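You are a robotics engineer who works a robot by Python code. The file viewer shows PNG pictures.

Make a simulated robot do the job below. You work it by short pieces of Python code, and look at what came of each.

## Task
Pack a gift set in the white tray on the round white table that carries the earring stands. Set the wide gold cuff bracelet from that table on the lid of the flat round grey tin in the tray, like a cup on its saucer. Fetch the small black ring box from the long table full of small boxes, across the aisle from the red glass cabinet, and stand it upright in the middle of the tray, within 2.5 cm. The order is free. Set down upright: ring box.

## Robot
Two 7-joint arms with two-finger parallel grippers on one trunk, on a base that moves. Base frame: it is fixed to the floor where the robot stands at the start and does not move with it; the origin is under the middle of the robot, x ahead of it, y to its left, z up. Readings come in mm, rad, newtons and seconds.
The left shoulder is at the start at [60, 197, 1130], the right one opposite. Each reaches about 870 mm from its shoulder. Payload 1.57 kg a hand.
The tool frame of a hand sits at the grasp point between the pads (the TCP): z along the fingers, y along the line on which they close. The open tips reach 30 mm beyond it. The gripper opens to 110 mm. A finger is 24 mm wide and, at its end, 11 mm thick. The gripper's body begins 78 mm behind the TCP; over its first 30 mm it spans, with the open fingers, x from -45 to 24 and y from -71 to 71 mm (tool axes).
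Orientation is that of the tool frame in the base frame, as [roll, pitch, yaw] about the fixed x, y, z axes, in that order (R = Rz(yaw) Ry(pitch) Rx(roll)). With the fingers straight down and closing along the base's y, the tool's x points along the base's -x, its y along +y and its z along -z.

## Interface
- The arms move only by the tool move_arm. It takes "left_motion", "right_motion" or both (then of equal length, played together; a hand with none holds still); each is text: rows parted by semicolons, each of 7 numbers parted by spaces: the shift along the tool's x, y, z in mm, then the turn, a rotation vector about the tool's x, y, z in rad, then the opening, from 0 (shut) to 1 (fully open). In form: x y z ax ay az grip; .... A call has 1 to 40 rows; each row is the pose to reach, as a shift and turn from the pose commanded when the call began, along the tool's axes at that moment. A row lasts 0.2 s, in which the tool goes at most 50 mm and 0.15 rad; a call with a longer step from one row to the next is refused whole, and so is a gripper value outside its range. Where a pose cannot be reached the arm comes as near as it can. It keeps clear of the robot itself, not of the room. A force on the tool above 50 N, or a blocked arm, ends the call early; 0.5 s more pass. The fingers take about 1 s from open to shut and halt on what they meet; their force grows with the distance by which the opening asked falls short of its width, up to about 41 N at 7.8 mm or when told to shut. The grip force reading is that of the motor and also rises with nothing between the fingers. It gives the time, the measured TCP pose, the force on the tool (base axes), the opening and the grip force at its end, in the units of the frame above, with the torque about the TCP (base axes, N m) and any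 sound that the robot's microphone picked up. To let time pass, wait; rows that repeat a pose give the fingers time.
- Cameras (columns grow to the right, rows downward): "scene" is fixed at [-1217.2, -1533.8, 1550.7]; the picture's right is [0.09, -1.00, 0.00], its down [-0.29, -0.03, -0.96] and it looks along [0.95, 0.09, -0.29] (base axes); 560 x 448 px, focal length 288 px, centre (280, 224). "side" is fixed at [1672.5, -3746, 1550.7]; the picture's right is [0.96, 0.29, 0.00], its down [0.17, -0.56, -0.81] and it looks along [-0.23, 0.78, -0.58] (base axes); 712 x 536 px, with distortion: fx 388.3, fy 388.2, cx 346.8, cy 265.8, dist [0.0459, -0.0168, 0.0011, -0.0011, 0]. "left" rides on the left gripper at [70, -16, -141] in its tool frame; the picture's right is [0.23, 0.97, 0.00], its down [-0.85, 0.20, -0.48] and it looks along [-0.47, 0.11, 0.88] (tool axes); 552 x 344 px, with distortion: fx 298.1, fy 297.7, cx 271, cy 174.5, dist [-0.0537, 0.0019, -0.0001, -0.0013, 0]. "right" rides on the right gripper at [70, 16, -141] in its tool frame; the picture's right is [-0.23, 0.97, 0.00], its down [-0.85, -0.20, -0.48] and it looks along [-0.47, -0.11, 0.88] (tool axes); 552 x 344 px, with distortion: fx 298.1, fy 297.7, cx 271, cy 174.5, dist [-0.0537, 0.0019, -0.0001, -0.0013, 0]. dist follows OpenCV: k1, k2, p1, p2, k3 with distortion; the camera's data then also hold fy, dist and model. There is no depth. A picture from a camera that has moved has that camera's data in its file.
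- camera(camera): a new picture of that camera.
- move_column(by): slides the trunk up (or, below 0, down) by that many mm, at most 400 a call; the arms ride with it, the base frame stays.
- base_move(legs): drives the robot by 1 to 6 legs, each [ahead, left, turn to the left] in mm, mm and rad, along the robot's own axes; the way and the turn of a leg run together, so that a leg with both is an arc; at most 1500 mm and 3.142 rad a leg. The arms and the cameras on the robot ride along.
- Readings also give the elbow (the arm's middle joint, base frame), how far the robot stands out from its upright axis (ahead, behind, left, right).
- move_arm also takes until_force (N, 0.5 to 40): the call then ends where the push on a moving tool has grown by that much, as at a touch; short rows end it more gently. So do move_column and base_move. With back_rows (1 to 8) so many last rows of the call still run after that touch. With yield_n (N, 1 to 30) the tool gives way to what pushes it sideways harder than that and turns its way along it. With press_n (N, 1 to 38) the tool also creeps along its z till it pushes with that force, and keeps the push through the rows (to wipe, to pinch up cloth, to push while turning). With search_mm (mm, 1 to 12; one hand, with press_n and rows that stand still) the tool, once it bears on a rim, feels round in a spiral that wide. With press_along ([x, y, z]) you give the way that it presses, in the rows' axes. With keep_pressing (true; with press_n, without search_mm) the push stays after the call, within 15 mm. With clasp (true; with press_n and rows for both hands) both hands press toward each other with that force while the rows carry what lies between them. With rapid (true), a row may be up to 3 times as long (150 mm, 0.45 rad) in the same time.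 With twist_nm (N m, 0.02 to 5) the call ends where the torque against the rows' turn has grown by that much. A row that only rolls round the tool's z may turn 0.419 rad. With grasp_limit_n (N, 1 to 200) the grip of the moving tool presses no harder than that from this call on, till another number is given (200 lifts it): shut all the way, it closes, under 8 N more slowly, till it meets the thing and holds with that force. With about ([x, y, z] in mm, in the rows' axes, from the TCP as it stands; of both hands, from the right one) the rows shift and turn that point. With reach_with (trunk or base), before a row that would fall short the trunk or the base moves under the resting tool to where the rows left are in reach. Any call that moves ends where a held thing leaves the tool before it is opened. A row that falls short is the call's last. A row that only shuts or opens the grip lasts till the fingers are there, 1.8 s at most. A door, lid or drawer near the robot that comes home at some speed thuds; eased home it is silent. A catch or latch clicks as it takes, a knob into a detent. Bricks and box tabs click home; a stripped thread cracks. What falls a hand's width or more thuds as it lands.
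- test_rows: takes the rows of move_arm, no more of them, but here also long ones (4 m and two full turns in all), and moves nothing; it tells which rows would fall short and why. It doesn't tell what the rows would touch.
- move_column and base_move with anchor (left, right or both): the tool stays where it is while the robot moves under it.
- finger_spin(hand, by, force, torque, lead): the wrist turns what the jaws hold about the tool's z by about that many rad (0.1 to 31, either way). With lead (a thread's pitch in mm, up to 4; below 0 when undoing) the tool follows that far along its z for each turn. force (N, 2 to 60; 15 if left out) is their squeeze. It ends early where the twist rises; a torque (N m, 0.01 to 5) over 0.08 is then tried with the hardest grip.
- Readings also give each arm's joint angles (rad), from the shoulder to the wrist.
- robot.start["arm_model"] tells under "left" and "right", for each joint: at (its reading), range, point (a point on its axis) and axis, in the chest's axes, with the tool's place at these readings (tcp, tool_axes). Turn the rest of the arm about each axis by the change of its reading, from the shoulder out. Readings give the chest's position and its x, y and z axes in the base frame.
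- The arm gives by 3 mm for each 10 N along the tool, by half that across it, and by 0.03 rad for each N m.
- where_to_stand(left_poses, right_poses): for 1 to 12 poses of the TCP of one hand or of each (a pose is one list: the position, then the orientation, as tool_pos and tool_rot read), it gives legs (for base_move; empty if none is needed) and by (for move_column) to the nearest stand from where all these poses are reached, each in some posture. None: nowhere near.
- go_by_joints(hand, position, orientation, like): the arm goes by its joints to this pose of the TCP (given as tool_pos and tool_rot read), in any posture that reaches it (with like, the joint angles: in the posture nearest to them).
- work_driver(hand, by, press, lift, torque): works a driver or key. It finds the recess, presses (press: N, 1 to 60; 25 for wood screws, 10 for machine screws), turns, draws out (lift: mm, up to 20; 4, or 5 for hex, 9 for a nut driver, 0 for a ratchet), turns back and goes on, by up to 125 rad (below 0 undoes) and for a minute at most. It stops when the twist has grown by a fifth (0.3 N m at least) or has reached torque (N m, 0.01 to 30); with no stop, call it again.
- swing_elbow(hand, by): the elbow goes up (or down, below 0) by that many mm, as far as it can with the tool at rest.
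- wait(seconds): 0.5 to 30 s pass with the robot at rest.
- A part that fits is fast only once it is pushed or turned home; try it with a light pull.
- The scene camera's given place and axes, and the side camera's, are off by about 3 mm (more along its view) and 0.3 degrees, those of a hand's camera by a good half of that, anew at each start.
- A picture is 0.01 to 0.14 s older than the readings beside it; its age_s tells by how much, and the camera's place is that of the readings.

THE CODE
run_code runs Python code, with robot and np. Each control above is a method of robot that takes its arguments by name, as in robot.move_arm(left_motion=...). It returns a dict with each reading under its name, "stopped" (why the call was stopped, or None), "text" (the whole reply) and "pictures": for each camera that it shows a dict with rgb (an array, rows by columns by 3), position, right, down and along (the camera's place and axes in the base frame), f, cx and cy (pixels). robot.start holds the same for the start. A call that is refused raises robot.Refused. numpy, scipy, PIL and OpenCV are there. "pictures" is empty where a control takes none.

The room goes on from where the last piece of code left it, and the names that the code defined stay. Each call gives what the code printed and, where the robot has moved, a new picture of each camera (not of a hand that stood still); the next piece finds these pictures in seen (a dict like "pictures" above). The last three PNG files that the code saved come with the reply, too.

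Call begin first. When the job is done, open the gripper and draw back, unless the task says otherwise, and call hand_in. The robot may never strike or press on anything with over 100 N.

Request:
begin()

```text
The code runs in /workdir/runs/start0.
t: 0.0
left_tool_pos: [447.0, -54.4, 992.9]
left_tool_rot: [3.14, -0.002, 3.141]
left_contact_force: [0.1, -0.3, -0.2]
left_wrist_torque: [-0.01, -0.03, 0.01]
left_grip_width: 110.0
left_gripper_force: 0.0
left_joint angles: [-0.506, 0.515, 0.093, 1.656, -0.054, 0.972, 0.616]
left_elbow: [218.1, 107.3, 1382.9]
right_tool_pos: [307.2, -461.8, 1048.7]
right_tool_rot: [3.141, -0.002, 3.141]
right_contact_force: [0.1, 0.6, 1.5]
right_wrist_torque: [-0.02, 0.01, -0.01]
right_grip_width: 110.1
right_gripper_force: 0.2
right_joint angles: [0.796, 0.143, -0.026, 2.002, 0.003, 0.995, -0.824]
right_elbow: [114.2, -256.9, 1431.2]
trunk travel left (down, up): [-625.0, 365.0]
robot x, y, heading: [-0.3, 0.9, 0.005]
stands out: [501.0, 290.0, 287.0, 533.0]
chest position: [1.9, -1.6, 1129.9]
chest axes: [[1.0, 0.0, -0.0017], [0.0, 1.0, 0.0017], [0.0017, -0.0017, 1.0]]
at 0 s; pictures: scene, right, left, side
```

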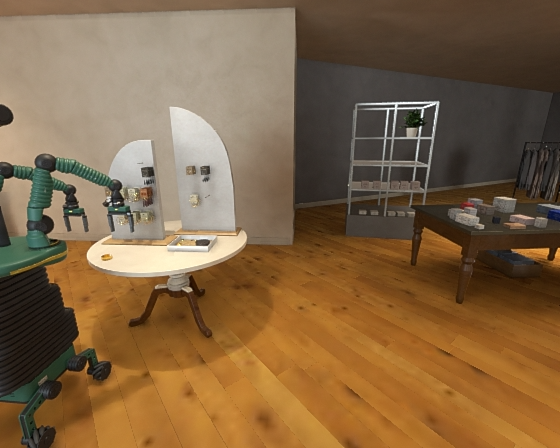

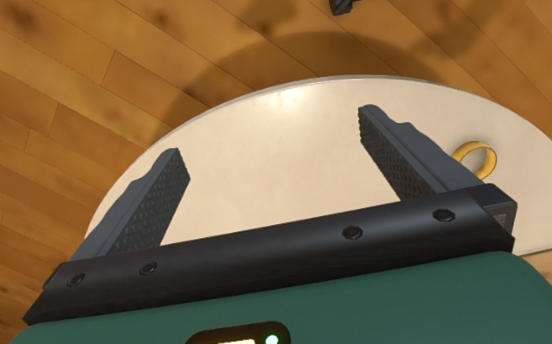

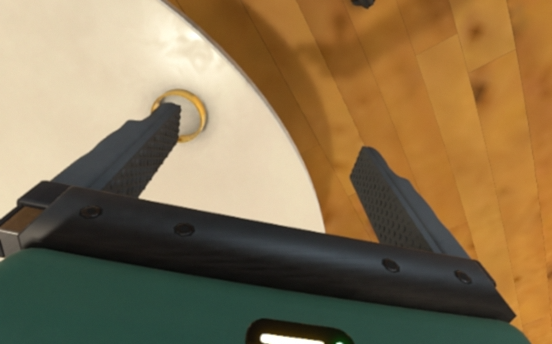

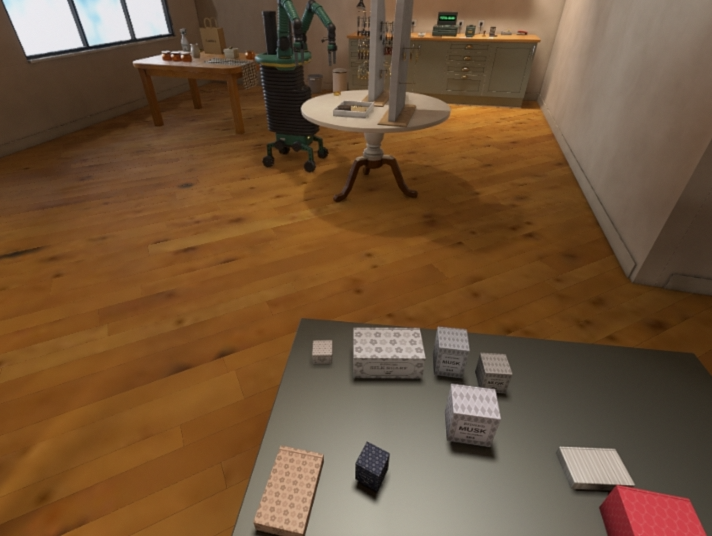

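```python
from PIL import Image
import cv2, json
s=robot.start
print(s.keys())
for k,v in s.items():
    if k not in('pictures','text'): print(k,v)
for k,p in s['pictures'].items():
    print(k,{a:(b if a!='rgb' else b.shape) for a,b in p.items()})
def crop(p,box,sc,name):
    im=Image.fromarray(p['rgb']).crop(box); im=im.resize((im.width*sc,im.height*sc),Image.LANCZOS); im.save(name)
crop(s['pictures']['scene'],(60,90,280,350),4,'a.png')
crop(s['pictures']['side'],(240,0,480,210),4,'b.png')
crop(s['pictures']['scene'],(390,160,560,320),5,'c.png')
```

```text
dict_keys(['stopped', 'text', 't', 'left_tool_pos', 'left_tool_rot', 'left_contact_force', 'left_wrist_torque', 'left_grip_width', 'left_gripper_force', 'left_joint angles', 'left_elbow', 'right_tool_pos', 'right_tool_rot', 'right_contact_force', 'right_wrist_torque', 'right_grip_width', 'right_gripper_force', 'right_joint angles', 'right_elbow', 'trunk travel left (down, up)', 'robot x, y, heading', 'stands out', 'chest position', 'chest axes', 'pictures', 'arm_model'])
stopped None
t 0.0
left_tool_pos [447.0, -54.4, 992.9]
left_tool_rot [3.14, -0.002, 3.141]
left_contact_force [0.1, -0.3, -0.2]
left_wrist_torque [-0.01, -0.03, 0.01]
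left_grip_width 110.0
left_gripper_force 0.0
left_joint angles [-0.506, 0.515, 0.093, 1.656, -0.054, 0.972, 0.616]
left_elbow [218.1, 107.3, 1382.9]
right_tool_pos [307.2, -461.8, 1048.7]
right_tool_rot [3.141, -0.002, 3.141]
right_contact_force [0.1, 0.6, 1.5]
right_wrist_torque [-0.02, 0.01, -0.01]
right_grip_width 110.1
right_gripper_force 0.2
right_joint angles [0.796, 0.143, -0.026, 2.002, 0.003, 0.995, -0.824]
right_elbow [114.2, -256.9, 1431.2]
trunk travel left (down, up) [-625.0, 365.0]
robot x, y, heading [-0.3, 0.9, 0.005]
stands out [501.0, 290.0, 287.0, 533.0]
chest position [1.9, -1.6, 1129.9]
chest axes [[1.0, 0.0, -0.0017], [0.0, 1.0, 0.0017], [0.0017, -0.0017, 1.0]]
arm_model {'left': {'at': [-0.5058, 0.5154, 0.0918, 1.65579, -0.05445, 0.9718, 0.61628], 'range': [[-2.25147, 2.25147], [-0.31416, 2.70526], [-2.56563, 2.56563], [0.03491, 2.56563], [-2.86234, 2.86234], [-2.00713, 2.00713], [-3.00197, 3.00197]], 'point': [[58.3, 198.9, -99.3], [58.1, 199.1, 0.7], [98.1, 177.0, 81.9], [216.9, 107.6, 254.0], [301.1, 50.3, 227.8], [443.2, -50.4, 109.7], [443.4, -50.6, 39.7]], 'axis': [[-0.0017, 0.0017, 1.0], [0.4845, 0.8748, -0.0007], [-0.4297, 0.2373, -0.8712], [0.5523, 0.8324, -0.0456], [-0.6753, 0.4788, 0.5611], [0.5781, 0.816, -0.0005], [-0.0025, 0.0024, 1.0]], 'slides': [False, False, False, False, False, False, False], 'tcp': [443.8, -51.0, -133.3], 'tool_axes': [[-1.0, 0.0001, -0.0025], [0.0001, 1.0, -0.0024], [0.0025, -0.0024, -1.0]]}, 'right': {'at': [0.79587, 0.14382, -0.0267, 2.00207, 0.00419, 0.99484, -0.82467], 'range': [[-2.25147, 2.25147], [-0.31416, 2.70526], [-2.56563, 2.56563], [0.03491, 2.56563], [-2.86234, 2.86234], [-2.00713, 2.00713], [-3.00197, 3.00197]], 'point': [[58.2, -195.5, -98.6], [58.1, -195.3, 1.4], [67.3, -204.7, 93.7], [112.6, -252.3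, 303.9], [182.3, -327.5, 280.1], [302.3, -457.3, 166.1], [302.4, -457.5, 96.1]], 'axis': [[0.0017, -0.0017, -1.0], [0.7144, 0.6997, 0.0], [0.0987, -0.1008, 0.99], [0.7327, 0.6805, -0.0037], [0.5705, -0.6172, -0.5419], [0.7342, 0.6789, -0.0002], [0.0021, -0.0026, -1.0]], 'slides': [False, False, False, False, False, False, False], 'tcp': [302.8, -457.9, -76.9], 'tool_axes': [[-1.0, -0.0001, -0.0021], [-0.0001, 1.0, -0.0026], [0.0021, -0.0026, -1.0]]}}
scene {'position': array([-1217.2, -1533.8,  1550.7]), 'right': array([ 0.0906, -0.9959,  0.    ]), 'down': array([-0.2876, -0.0262, -0.9574]), 'along': array([ 0.9534,  0.0868, -0.2888]), 'f': 287.6, 'cx': 280.0, 'cy': 224.0, 'age_s': 0.071, 'rgb': (448, 560, 3)}
right {'position': array([ 237.3, -445.5, 1190. ]), 'right': array([2.297e-01, 9.733e-01, 9.000e-04]), 'down': array([ 0.8548, -0.2022,  0.4778]), 'along': array([ 0.4652, -0.109 , -0.8785]), 'f': 298.1, 'cx': 271.0, 'cy': 174.5, 'fy': 297.7, 'dist': array([-0.0537,  0.0019, -0.0001, -0.0013,  0.    ]), 'model': 'radial', 'age_s': 0.026, 'rgb': (344, 552, 3)}
left {'position': array([ 376.7,  -68.7, 1135.3]), 'right': array([-0.2281,  0.9737,  0.001 ]), 'down': array([0.8555, 0.1999, 0.4777]), 'along': array([ 0.465 ,  0.1098, -0.8785]), 'f': 298.1, 'cx': 271.0, 'cy': 174.5, 'fy': 297.7, 'dist': array([-0.0537,  0.0019, -0.0001, -0.0013,  0.    ]), 'model': 'radial', 'age_s': 0.032, 'rgb': (344, 552, 3)}
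side {'position': array([ 1672.5, -3746. ,  1550.7]), 'right': array([0.9585, 0.2851, 0.    ]), 'down': array([ 0.1667, -0.5604, -0.8113]), 'along': array([-0.2313,  0.7776, -0.5847]), 'f': 388.3, 'cx': 346.8, 'cy': 265.8, 'fy': 388.2, 'dist': array([ 0.0459, -0.0168,  0.0011, -0.0011,  0.    ]), 'model': 'radial', 'age_s': 0.045, 'rgb': (536, 712, 3)}
at 0 s; pictures: a.png, b.png, c.png
```

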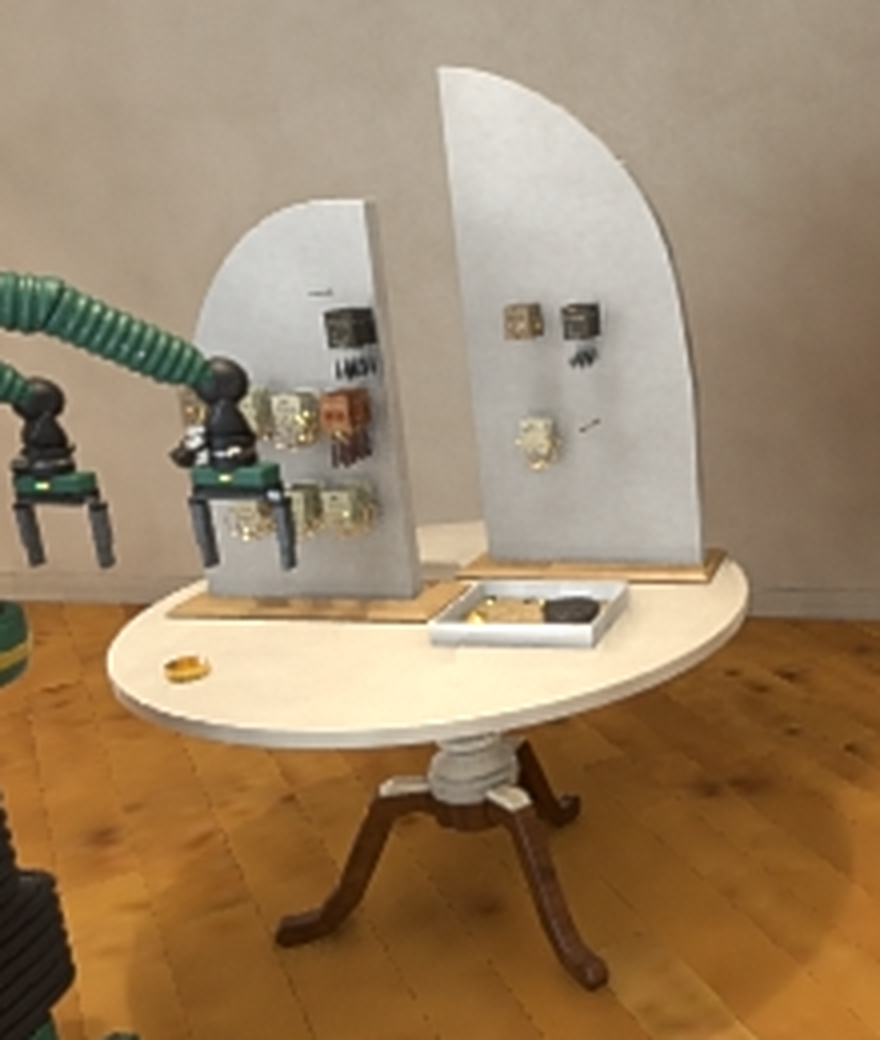

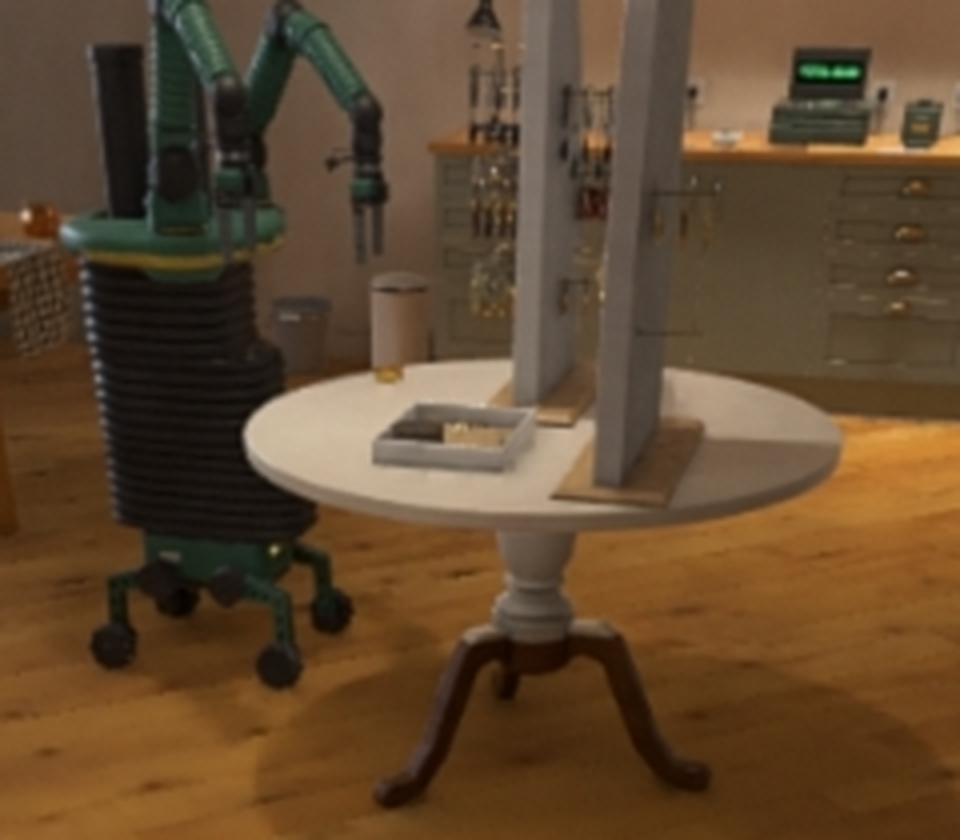

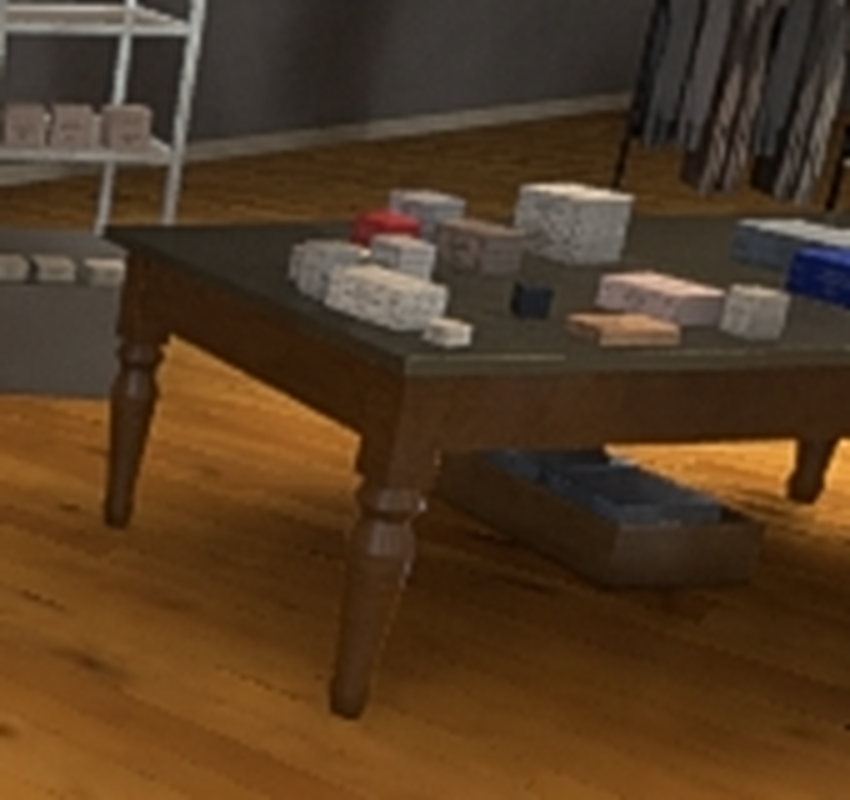

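```python
from scipy.spatial.transform import Rotation as Rot
def Kof(p):
    return np.array([[p['f'],0,p['cx']],[0,p.get('fy',p['f']),p['cy']],[0,0,1.]]), np.array(p.get('dist',np.zeros(5)),float)
def ray(p,u,v):
    K,d=Kof(p)
    x,y=cv2.undistortPointsIter(np.array([[[u,v]]],float),K,d,None,None,(cv2.TERM_CRITERIA_COUNT,50,0))[0,0]
    r=x*np.array(p['right'])+y*np.array(p['down'])+np.array(p['along'])
    return np.array(p['position'],float), r/np.linalg.norm(r)
def onz(p,u,v,z):
    o,r=ray(p,u,v); return o+r*(z-o[2])/r[2]
def proj(p,P):
    P=np.atleast_2d(np.array(P,float))-p['position']
    c=np.stack([P@p['right'],P@p['down'],P@p['along']],1)
    K,d=Kof(p)
    uv,_=cv2.projectPoints(c,np.zeros(3),np.zeros(3),K,d)
    return uv[:,0,:]
def tri(obs):
    A=np.zeros((3,3));b=np.zeros(3);rs=[]
    for p,u,v in obs:
        o,r=ray(p,u,v);M=np.eye(3)-np.outer(r,r);A+=M;b+=M@o;rs.append((o,M))
    X=np.linalg.solve(A,b)
    return X,[round(float(np.linalg.norm(M@(X-o))),1) for o,M in rs]
np.set_printoptions(precision=1,suppress=True)
P0=s['pictures']
print('cuff',tri([(P0['scene'],106.5,257),(P0['side'],337,93.5),(P0['left'],180,115),(P0['right'],474,161)]))
print('cuff',tri([(P0['left'],180,115),(P0['right'],474,161)]))
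print('tin',tri([(P0['scene'],203,241.8),(P0['side'],344.5,106.5)]))
print('box',tri([(P0['scene'],496,218),(P0['side'],373,454)]))
print('tbl corner',tri([(P0['scene'],471.5,231.5),(P0['side'],302,319)]))
print('tbl corner2',tri([(P0['scene'],411,206),(P0['side'],694,353)]))
```

```text
cuff (array([ 518.9, -161.3,  751.7]), [0.4, 3.9, 2.4, 3.6])
cuff (array([ 522.2, -160.2,  749.4]), [1.8, 1.8])
tin (array([ 767.8, -766.9,  795.5]), [2.8, 2.8])
box (array([ 1605.7, -3347.2,   812.8]), [1.5, 1.5])
tbl corner (array([ 1311.2, -2985.6,   761.2]), [1.8, 1.8])
tbl corner2 (array([ 2336.4, -2811.1,   754.2]), [7.4, 7.4])
at 0 s; pictures: none, as the robot has not moved
```

```python
sc=P0['scene'];sd=P0['side']
def C(x,y): return (60+x/4-0.5+0.125,90+y/4-0.5+0.125)
def D(x,y): return (240+x/4-0.375,y/4-0.375)
for z in (735,745):
  pts=[onz(sc,*C(*q),z) for q in [(108,660),(150,705),(300,735),(500,715),(650,670),(748,590),(160,603)]]+[onz(sd,*D(*q),z) for q in [(245,435),(300,485),(550,515),(780,485),(842,432),(750,380),(330,378)]]
  pts=np.array(pts);A=np.c_[2*pts[:,:2],np.ones(len(pts))];c=np.linalg.lstsq(A,(pts[:,:2]**2).sum(1),rcond=None)[0]
  print(z,c[:2],np.sqrt(c[2]+c[0]**2+c[1]**2),np.linalg.norm(pts[:,:2]-c[:2],axis=1))
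print('tray')
for a,b in [((430,622),(415,405)),((594,625),(374,442)),((630,583),(503,450)),((472,580),(537,410))]:
    print(tri([(sc,*C(*a)),(sd,*D(*b))]))
print('stand bases')
for q in [(165,614),(425,620),(455,577),(710,578),(727,550)]: print(onz(sc,*C(*q),750))
for q in [(552,497),(668,503),(703,423),(600,421),(490,403),(575,424)]: print(onz(sd,*D(*q),750))
print('legs')
for q in [(290,945),(597,988),(570,822)]: print(onz(sc,*C(*q),0))
print('long table')
for q in [(302,319),(694,353),(233,535)]: print(onz(sd,*q,760))
for q in [(471.5,231.5),(559,230),(411,206)]: print(onz(sc,*q,760))
print(onz(sc,459.5,303,0))
crop(sd,(330,420,420,510),10,'a.png')
```

```text
735 [ 934.6 -438.3] 608.8188923774313 [593.7 589.9 608.3 603.4 599.7 615.7 594.3 610.6 632.6 603.4 590.6 605.9
 640.4 631.8]
745 [ 930.6 -461.1] 609.1946028175662 [607.5 607.  622.8 610.3 596.4 594.6 599.  598.5 633.5 616.5 603.5 607.9
 625.3 604.6]
tray
(array([ 687. , -524.3,  783.8]), [4.2, 4.2])
(array([ 699.5, -830.8,  785.3]), [2.8, 2.8])
(array([ 946.6, -821.7,  784.2]), [0.1, 0.1])
(array([ 934.1, -493.8,  782.2]), [2.6, 2.6])
stand bases
[777.   68.5 750. ]
[ 791.7 -458.4  750. ]
[1047.8 -400.9  750. ]
[1091.2 -952.   750. ]
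[1293.3 -944.3  750. ]
[1074.7 -968.5  750. ]
[1277.8 -947.4  750. ]
[1254.2 -380.5  750. ]
[1049.8 -421.6  750. ]
[ 795.4 -338.6  750. ]
[1005.8 -459.4  750. ]
legs
[770.6 -77.8   0. ]
[ 694.8 -779.5    0. ]
[1313.6 -501.2    0. ]
long table
[ 1310.1 -2986.5   760. ]
[ 2339.1 -2807.5   760. ]
[ 1398.9 -3525.7   760. ]
[ 1318.5 -2987.9   760. ]
[ 1433.9 -3786.9   760. ]
[ 2281.2 -2795.4   760. ]
[ 1399.1 -3056.9     0. ]
at 0 s; pictures: a.png
```

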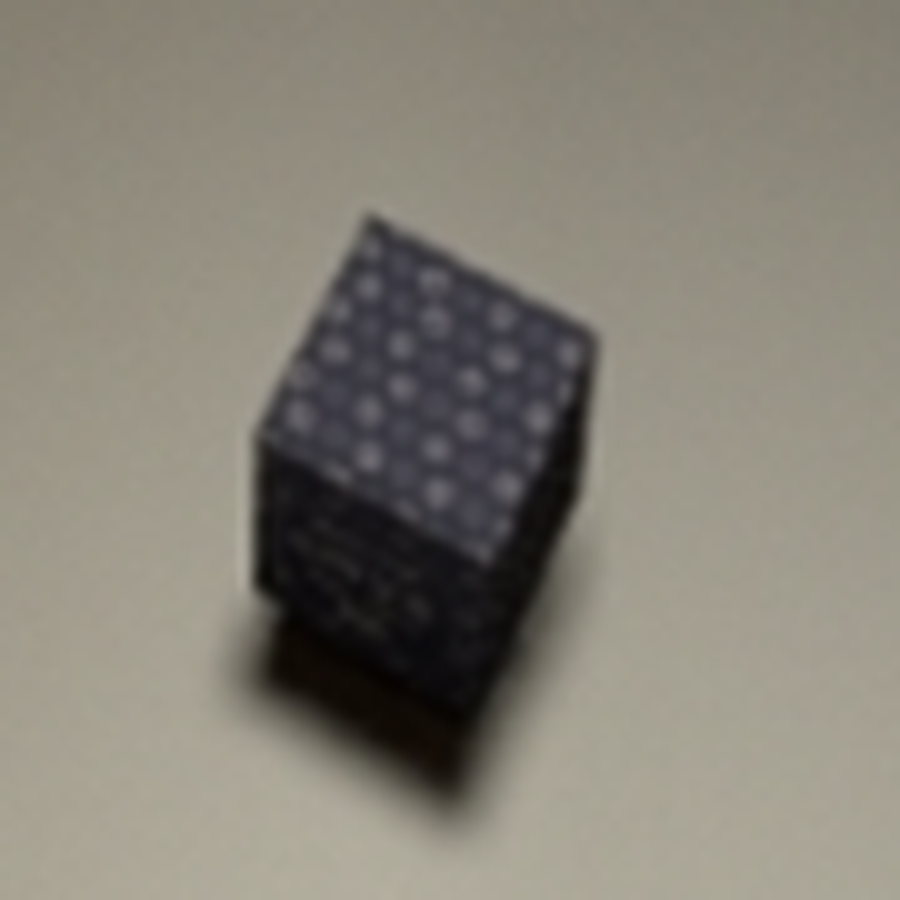

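```python
S=dict(s)
def upd(r):
    for k,v in r.items():
        if k not in('pictures',): S[k]=v
    return r
def Rof(h): return Rot.from_euler('xyz',S[h+'_tool_rot'])
def Pof(h): return np.array(S[h+'_tool_pos'],float)
def Rdown(yaw=0,tilt=0):
    # yaw: heading that the tool's -x points to; tilt>0: fingers lean toward that heading
    return Rot.from_euler('z',yaw)*Rot.from_euler('y',-tilt)*Rot.from_matrix(np.diag([-1.,1,-1]))
GR={'left':1.0,'right':1.0}
def rows_to(h,pos=None,R=None,g=None,step=30,astep=0.1,n=None,hold=0):
    p0=Pof(h);R0=Rof(h)
    pos=p0 if pos is None else np.array(pos,float)
    d=R0.inv().apply(pos-p0)
    rv=np.zeros(3) if R is None else (R0.inv()*R).as_rotvec()
    g=GR[h] if g is None else g
    if n is None: n=max(1,int(np.ceil(np.linalg.norm(d)/step)),int(np.ceil(np.linalg.norm(rv)/astep)))
    rows=[np.r_[d*(i/n),rv*(i/n),g] for i in list(range(1,n+1))+[n]*hold]
    return ';'.join(' '.join('%.4f'%x for x in r) for r in rows)
def brief(r,hs=('left','right')):
    print('t',r.get('t'),'stopped',r['stopped'],'base',r.get('robot x, y, heading'),'chest',r.get('chest position'))
    for h in hs:
        print(' ',h,r[h+'_tool_pos'],r[h+'_tool_rot'],'F',r[h+'_contact_force'],'w',r[h+'_grip_width'],'gf',r[h+'_gripper_force'],'elb',r[h+'_elbow'])
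def mv(h,pos=None,R=None,g=None,step=30,astep=0.1,n=None,hold=0,quiet=False,**kw):
    r=robot.move_arm(**{h+'_motion':rows_to(h,pos,R,g,step,astep,n,hold)},**kw)
    if g is not None: GR[h]=g
    upd(r)
    if not quiet: brief(r,(h,))
    return r
def test(h,pos=None,R=None):
    r=robot.test_rows(**{h+'_motion':rows_to(h,pos,R)}); print(r['text']); return r
def cam(c): return robot.camera(camera=c)['pictures'][c]
def big(p,name,sc=2):
    crop(p,(0,0,p['rgb'].shape[1],p['rgb'].shape[0]),sc,name)
test('left',[520,-160,860],Rdown(0))
r=mv('left',[520,-160,860],Rdown(0))
print(r['text'])
pc1=cam('left'); big(pc1,'a.png')
```

```text
every row is in reach
t 0.8 stopped stopped in row 2 (left hand): the arm was blocked (arm near the robot's body); the commanded pose is now the measured one base [-0.2, 0.9, 0.005] chest [-0.3, -2.7, 1129.2]
  left [447.8, -57.6, 991.1] [3.14, -0.001, 3.141] F [-0.2, 0.0, -0.9] w 110.0 gf 0.0 elb [223.8, 101.7, 1381.6]
t: 0.8
left_tool_pos: [447.8, -57.6, 991.1]
left_tool_rot: [3.14, -0.001, 3.141]
left_contact_force: [-0.2, 0.0, -0.9]
left_wrist_torque: [-0.03, -0.01, 0.01]
left_grip_width: 110.0
left_gripper_force: 0.0
left_joint angles: [-0.51, 0.529, 0.093, 1.644, -0.056, 0.97, 0.62]
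left_elbow: [223.8, 101.7, 1381.6]
right_tool_pos: [304.5, -461.2, 1048.5]
right_tool_rot: [3.14, -0.002, 3.141]
right_contact_force: [0.8, 0.5, 1.0]
right_wrist_torque: [0.0, -0.03, -0.03]
right_grip_width: 110.1
right_gripper_force: 0.1
right_joint angles: [0.796, 0.143, -0.026, 2.002, 0.003, 0.998, -0.824]
right_elbow: [114.2, -256.9, 1431.2]
left joints allow a turn about the tool's z of: [4.363, 0.0]
trunk travel left (down, up): [-625.0, 365.0]
robot x, y, heading: [-0.2, 0.9, 0.005]
stands out: [502.0, 290.0, 287.0, 532.0]
chest position: [-0.3, -2.7, 1129.2]
chest axes: [[1.0, -0.0001, -0.0005], [0.0001, 1.0, 0.0017], [0.0005, -0.0017, 1.0]]
stops so far: 1
stopped in row 2 (left hand): the arm was blocked (arm near the robot's body); the commanded pose is now the measured one
at 1 s; pictures: scene, left, side, a.png
```

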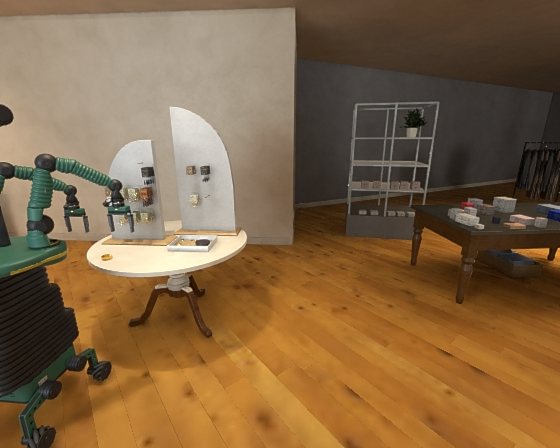

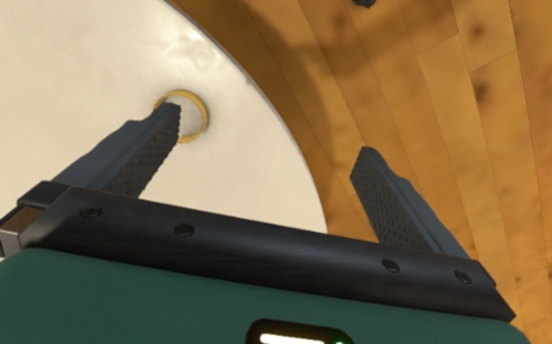

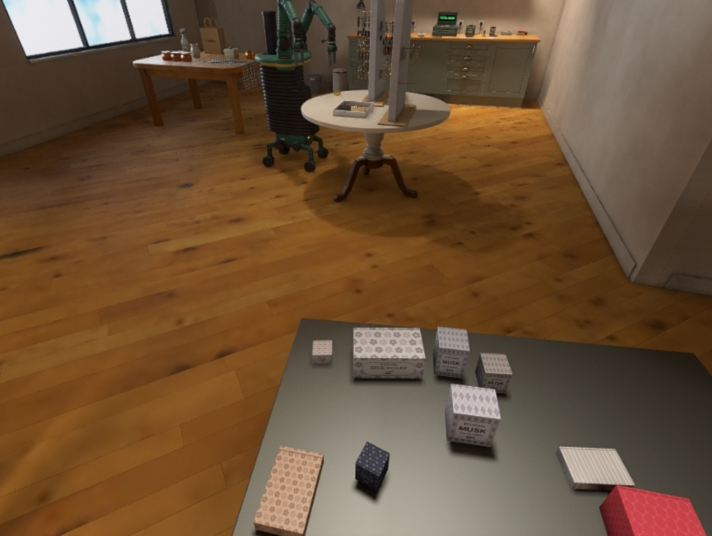

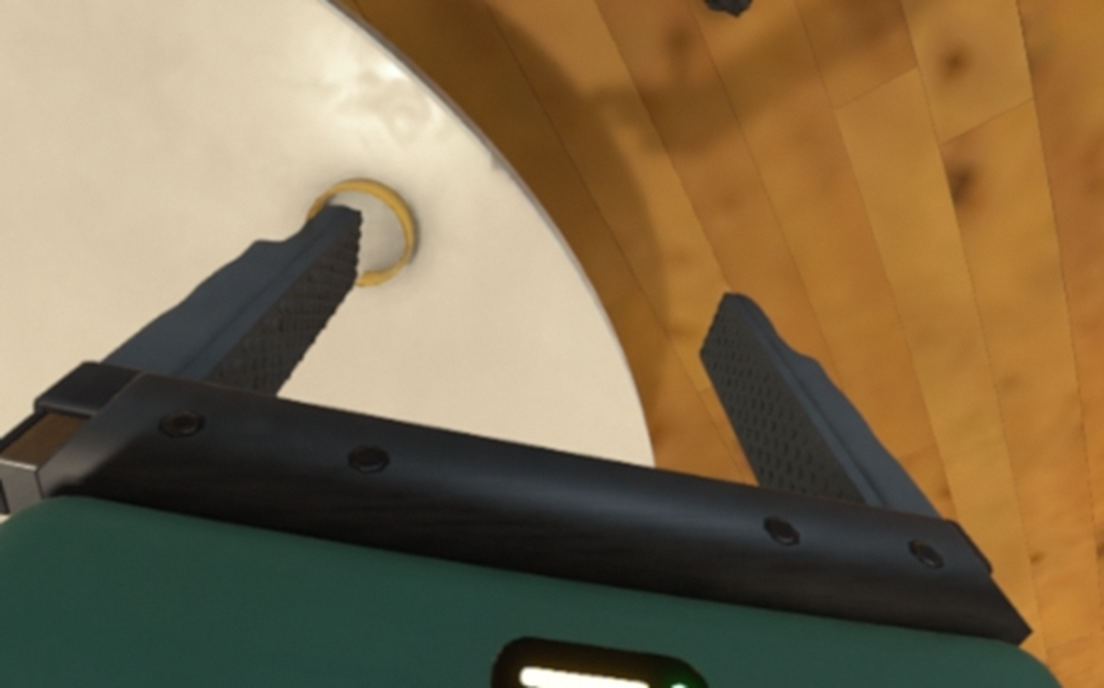

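```python
test('left',[330,260,1050],Rdown(0))
r=mv('left',[330,260,1050],Rdown(0))
if not r['stopped']:
    test('right',[500,-160,900],Rdown(0))
    r=mv('right',[500,-160,900],Rdown(0))
    pc1=cam('right'); big(pc1,'a.png')
```

```text
every row is in reach
t 4.4 stopped None base [-0.3, 0.9, 0.005] chest [0.1, -0.8, 1129.7]
  left [332.5, 261.0, 1049.1] [3.14, -0.002, 3.141] F [-0.6, 1.1, -1.1] w 110.0 gf 0.0 elb [62.2, 201.8, 1440.3]
every row is in reach
t 8.2 stopped None base [-0.3, 0.9, 0.005] chest [0.9, -0.1, 1128.4]
  right [499.8, -160.4, 901.7] [3.141, -0.002, 3.141] F [-0.3, 1.1, 0.6] w 110.1 gf 0.1 elb [273.8, -196.8, 1358.6]
at 8 s; pictures: scene, right, left, side, a.png
```

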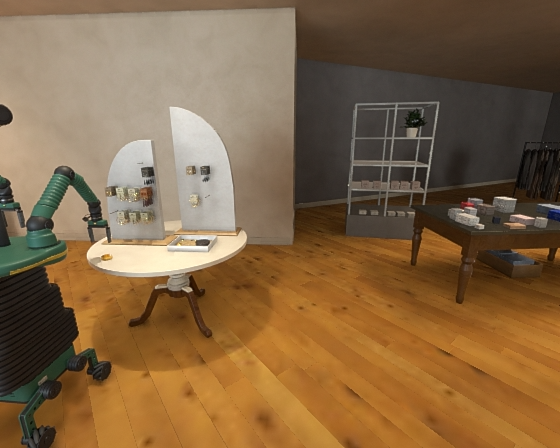

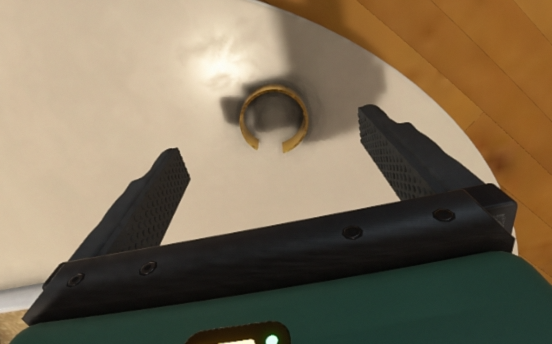

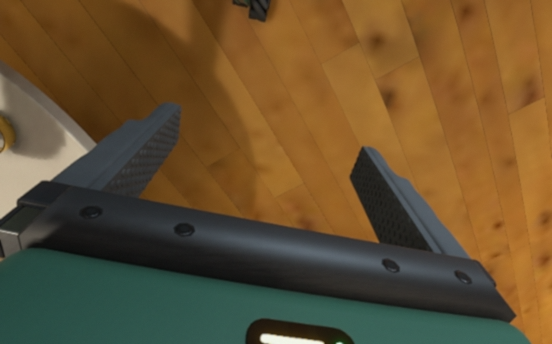

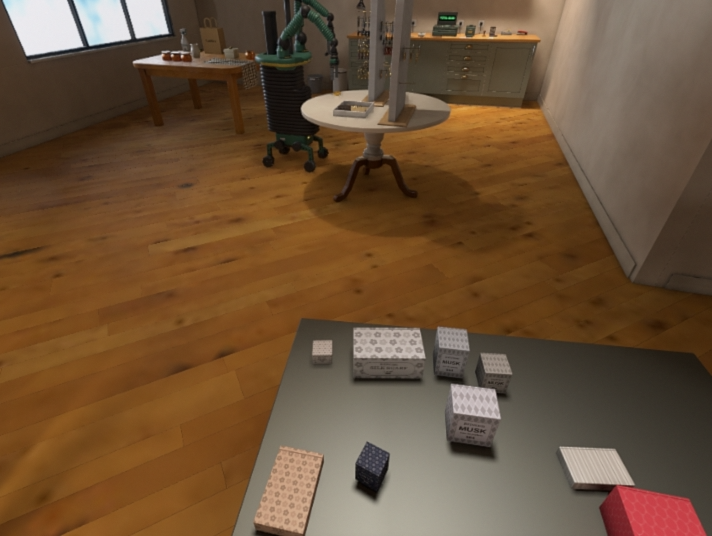

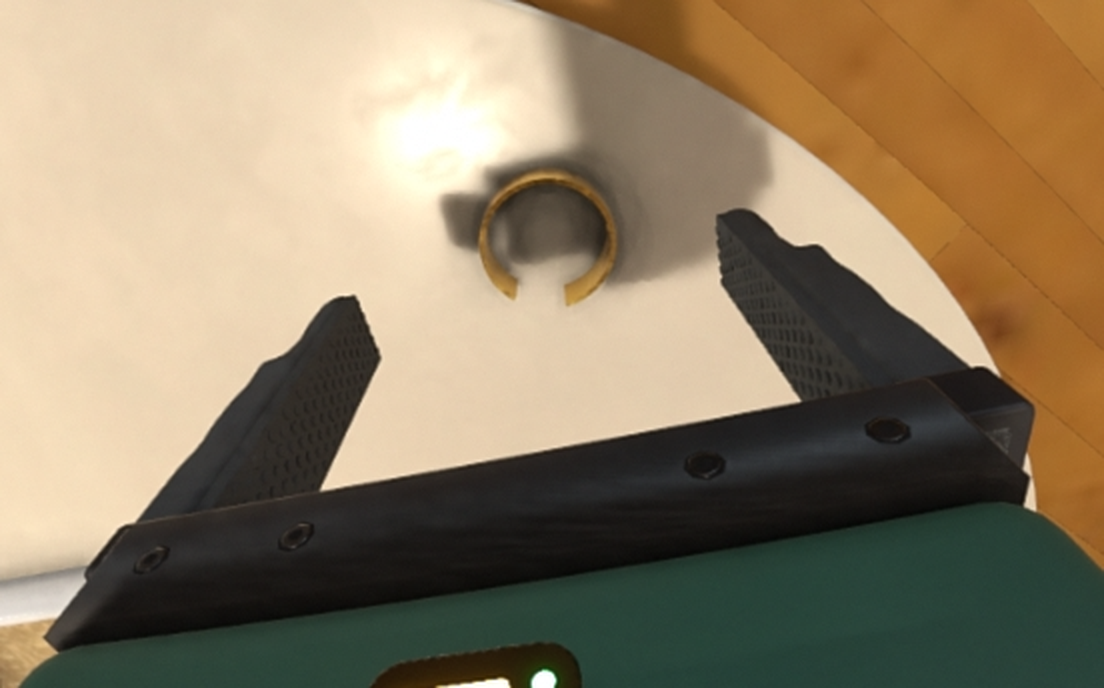

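```python
r=mv('right',[580,-160,850],Rdown(0))
pc2=cam('right')
r=mv('right',[470,-160,820],Rdown(0))
pc3=cam('right')
def around(p,P,w,sc,name=None):
    u,v=proj(p,P)[0];box=(int(u-w),int(v-w),int(u+w),int(v+w))
    im=Image.fromarray(p['rgb']).crop(box);im=im.resize((im.width*sc,im.height*sc),Image.BICUBIC)
    if name: im.save(name)
    print(name,box,sc)
    return im
for p,n in((pc1,'a.png'),(pc2,'b.png'),(pc3,'c.png')): around(p,[521,-160,750],70,6,n)
```

```text
t 9.6 stopped None base [-0.2, 0.9, 0.005] chest [2.4, 0.3, 1129.5]
  right [577.7, -159.7, 850.7] [3.141, -0.004, 3.141] F [0.7, 0.8, 0.1] w 110.1 gf 0.1 elb [332.0, -194.5, 1284.7]
t 10.8 stopped None base [-0.3, 0.9, 0.005] chest [2.1, 1.4, 1129.6]
  right [470.7, -158.2, 819.5] [3.14, 0.006, -3.142] F [0.2, 0.2, 0.7] w 110.1 gf 0.1 elb [302.8, -190.2, 1326.7]
a.png (205, 47, 345, 187) 6
b.png (182, -31, 322, 108) 6
c.png (212, 110, 352, 250) 6
at 11 s; pictures: scene, right, side, a.png, b.png, c.png
```

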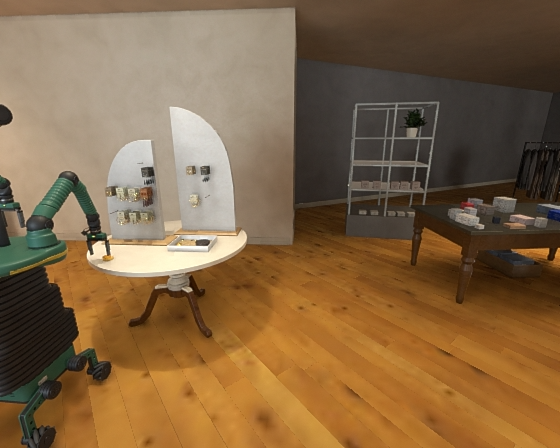

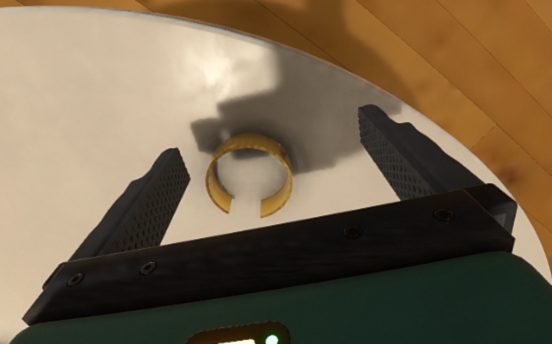

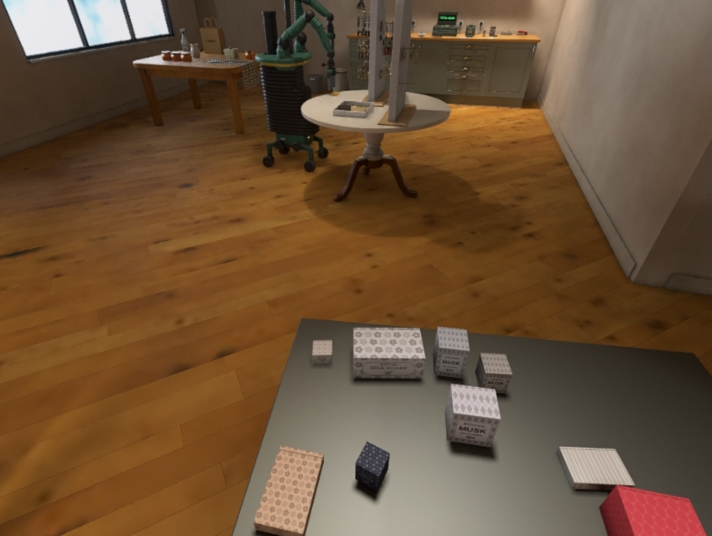

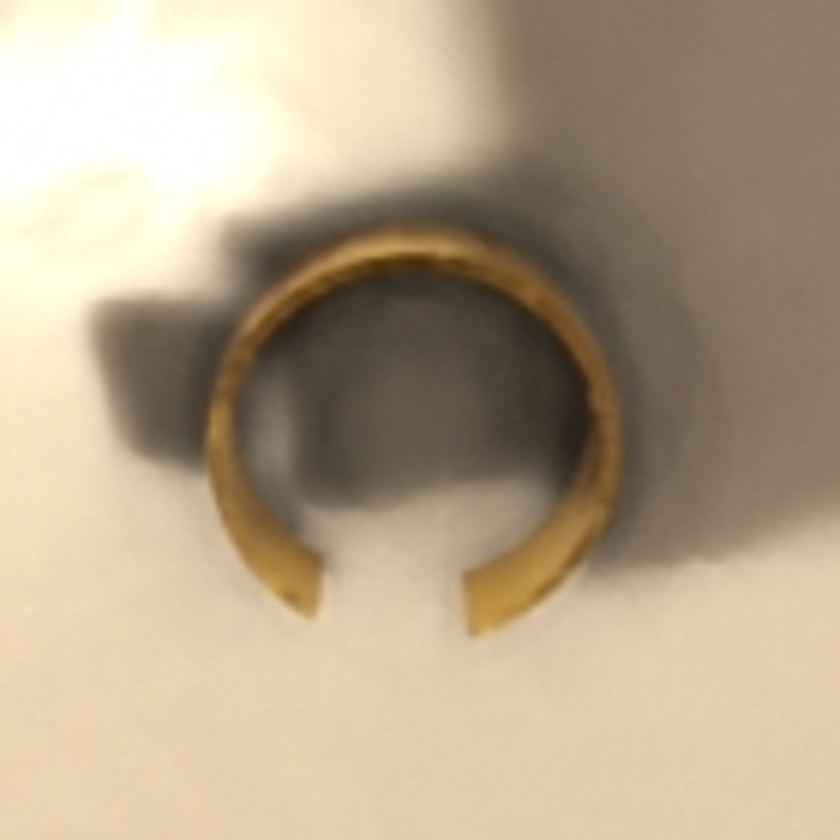

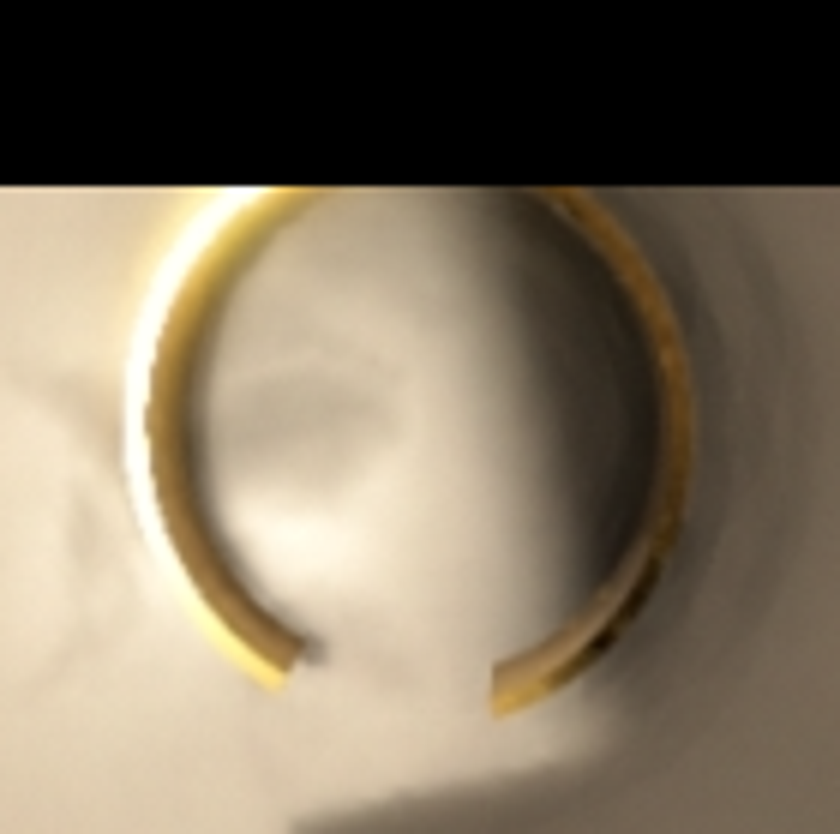

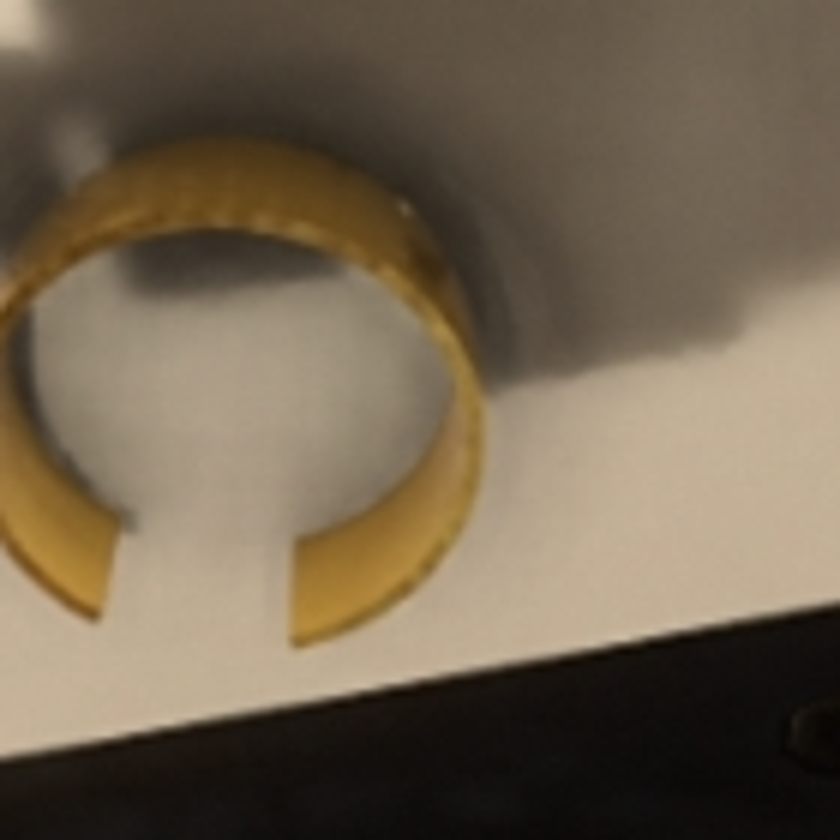

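```python
def U(box,sc,x,y): return (box[0]+(x+.5)/sc-.5,box[1]+(y+.5)/sc-.5)
b1,b2,b3=(205,47),(182,-31),(212,110)
for a,b,c in [((315,617),(280,693),(99,622)),((470,637),(493,718),(293,648)),((322,565),(303,650),(120,522)),((465,572),(493,665),(296,540))]:
    X,e=tri([(pc1,*U(b1,6,*a)),(pc2,*U(b2,6,*b))]); print(X,e,' third view on that z:',onz(pc3,*U(b3,6,*c),X[2]))
for p in(pc1,pc2,pc3): print(p['position'],p['along'].tolist(),p['right'].tolist(),p['age_s'])
pc4=cam('right'); print(pc4['position'])
n1=cam('scene');n2=cam('side')
W=Image.new('RGB',(1200,1200))
for i,(p,b) in enumerate([(sc,(80,225,140,285)),(n1,(80,225,140,285)),(sd,(305,60,365,120)),(n2,(305,60,365,120))]):
    W.paste(Image.fromarray(p['rgb']).crop(b).resize((600,600),Image.BICUBIC),(600*(i%2),600*(i//2)))
W.save('a.png'); big(pc2,'b.png'); big(pc4,'c.png')
```

```text
[ 547.4 -185.8  759.5] [0.0, 0.0]  third view on that z: [ 536.2 -209.4  759.5]
[ 556.2 -160.3  761.5] [0.2, 0.2]  third view on that z: [ 545.1 -184.   761.5]
[ 545.7 -184.7  740.1] [0.2, 0.2]  third view on that z: [ 532.7 -207.6  740.1]
[ 554.  -160.   737.6] [0.0, 0.0]  third view on that z: [ 543.2 -183.8  737.6]
[ 429.5 -144.2 1042.3] [0.4656, -0.1065, -0.8786] [0.2262, 0.9741, 0.0018] 0.031
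[ 509.5 -143.8  990.7] [0.4623, -0.1066, -0.8803] [0.2263, 0.9741, 0.0008] 0.02
[ 400.7 -141.8  959.6] [0.4714, -0.1081, -0.8753] [0.2258, 0.9741, 0.0012] 0.027
[ 400.6 -141.8  959.5]
at 11 s; pictures: a.png, b.png, c.png
```

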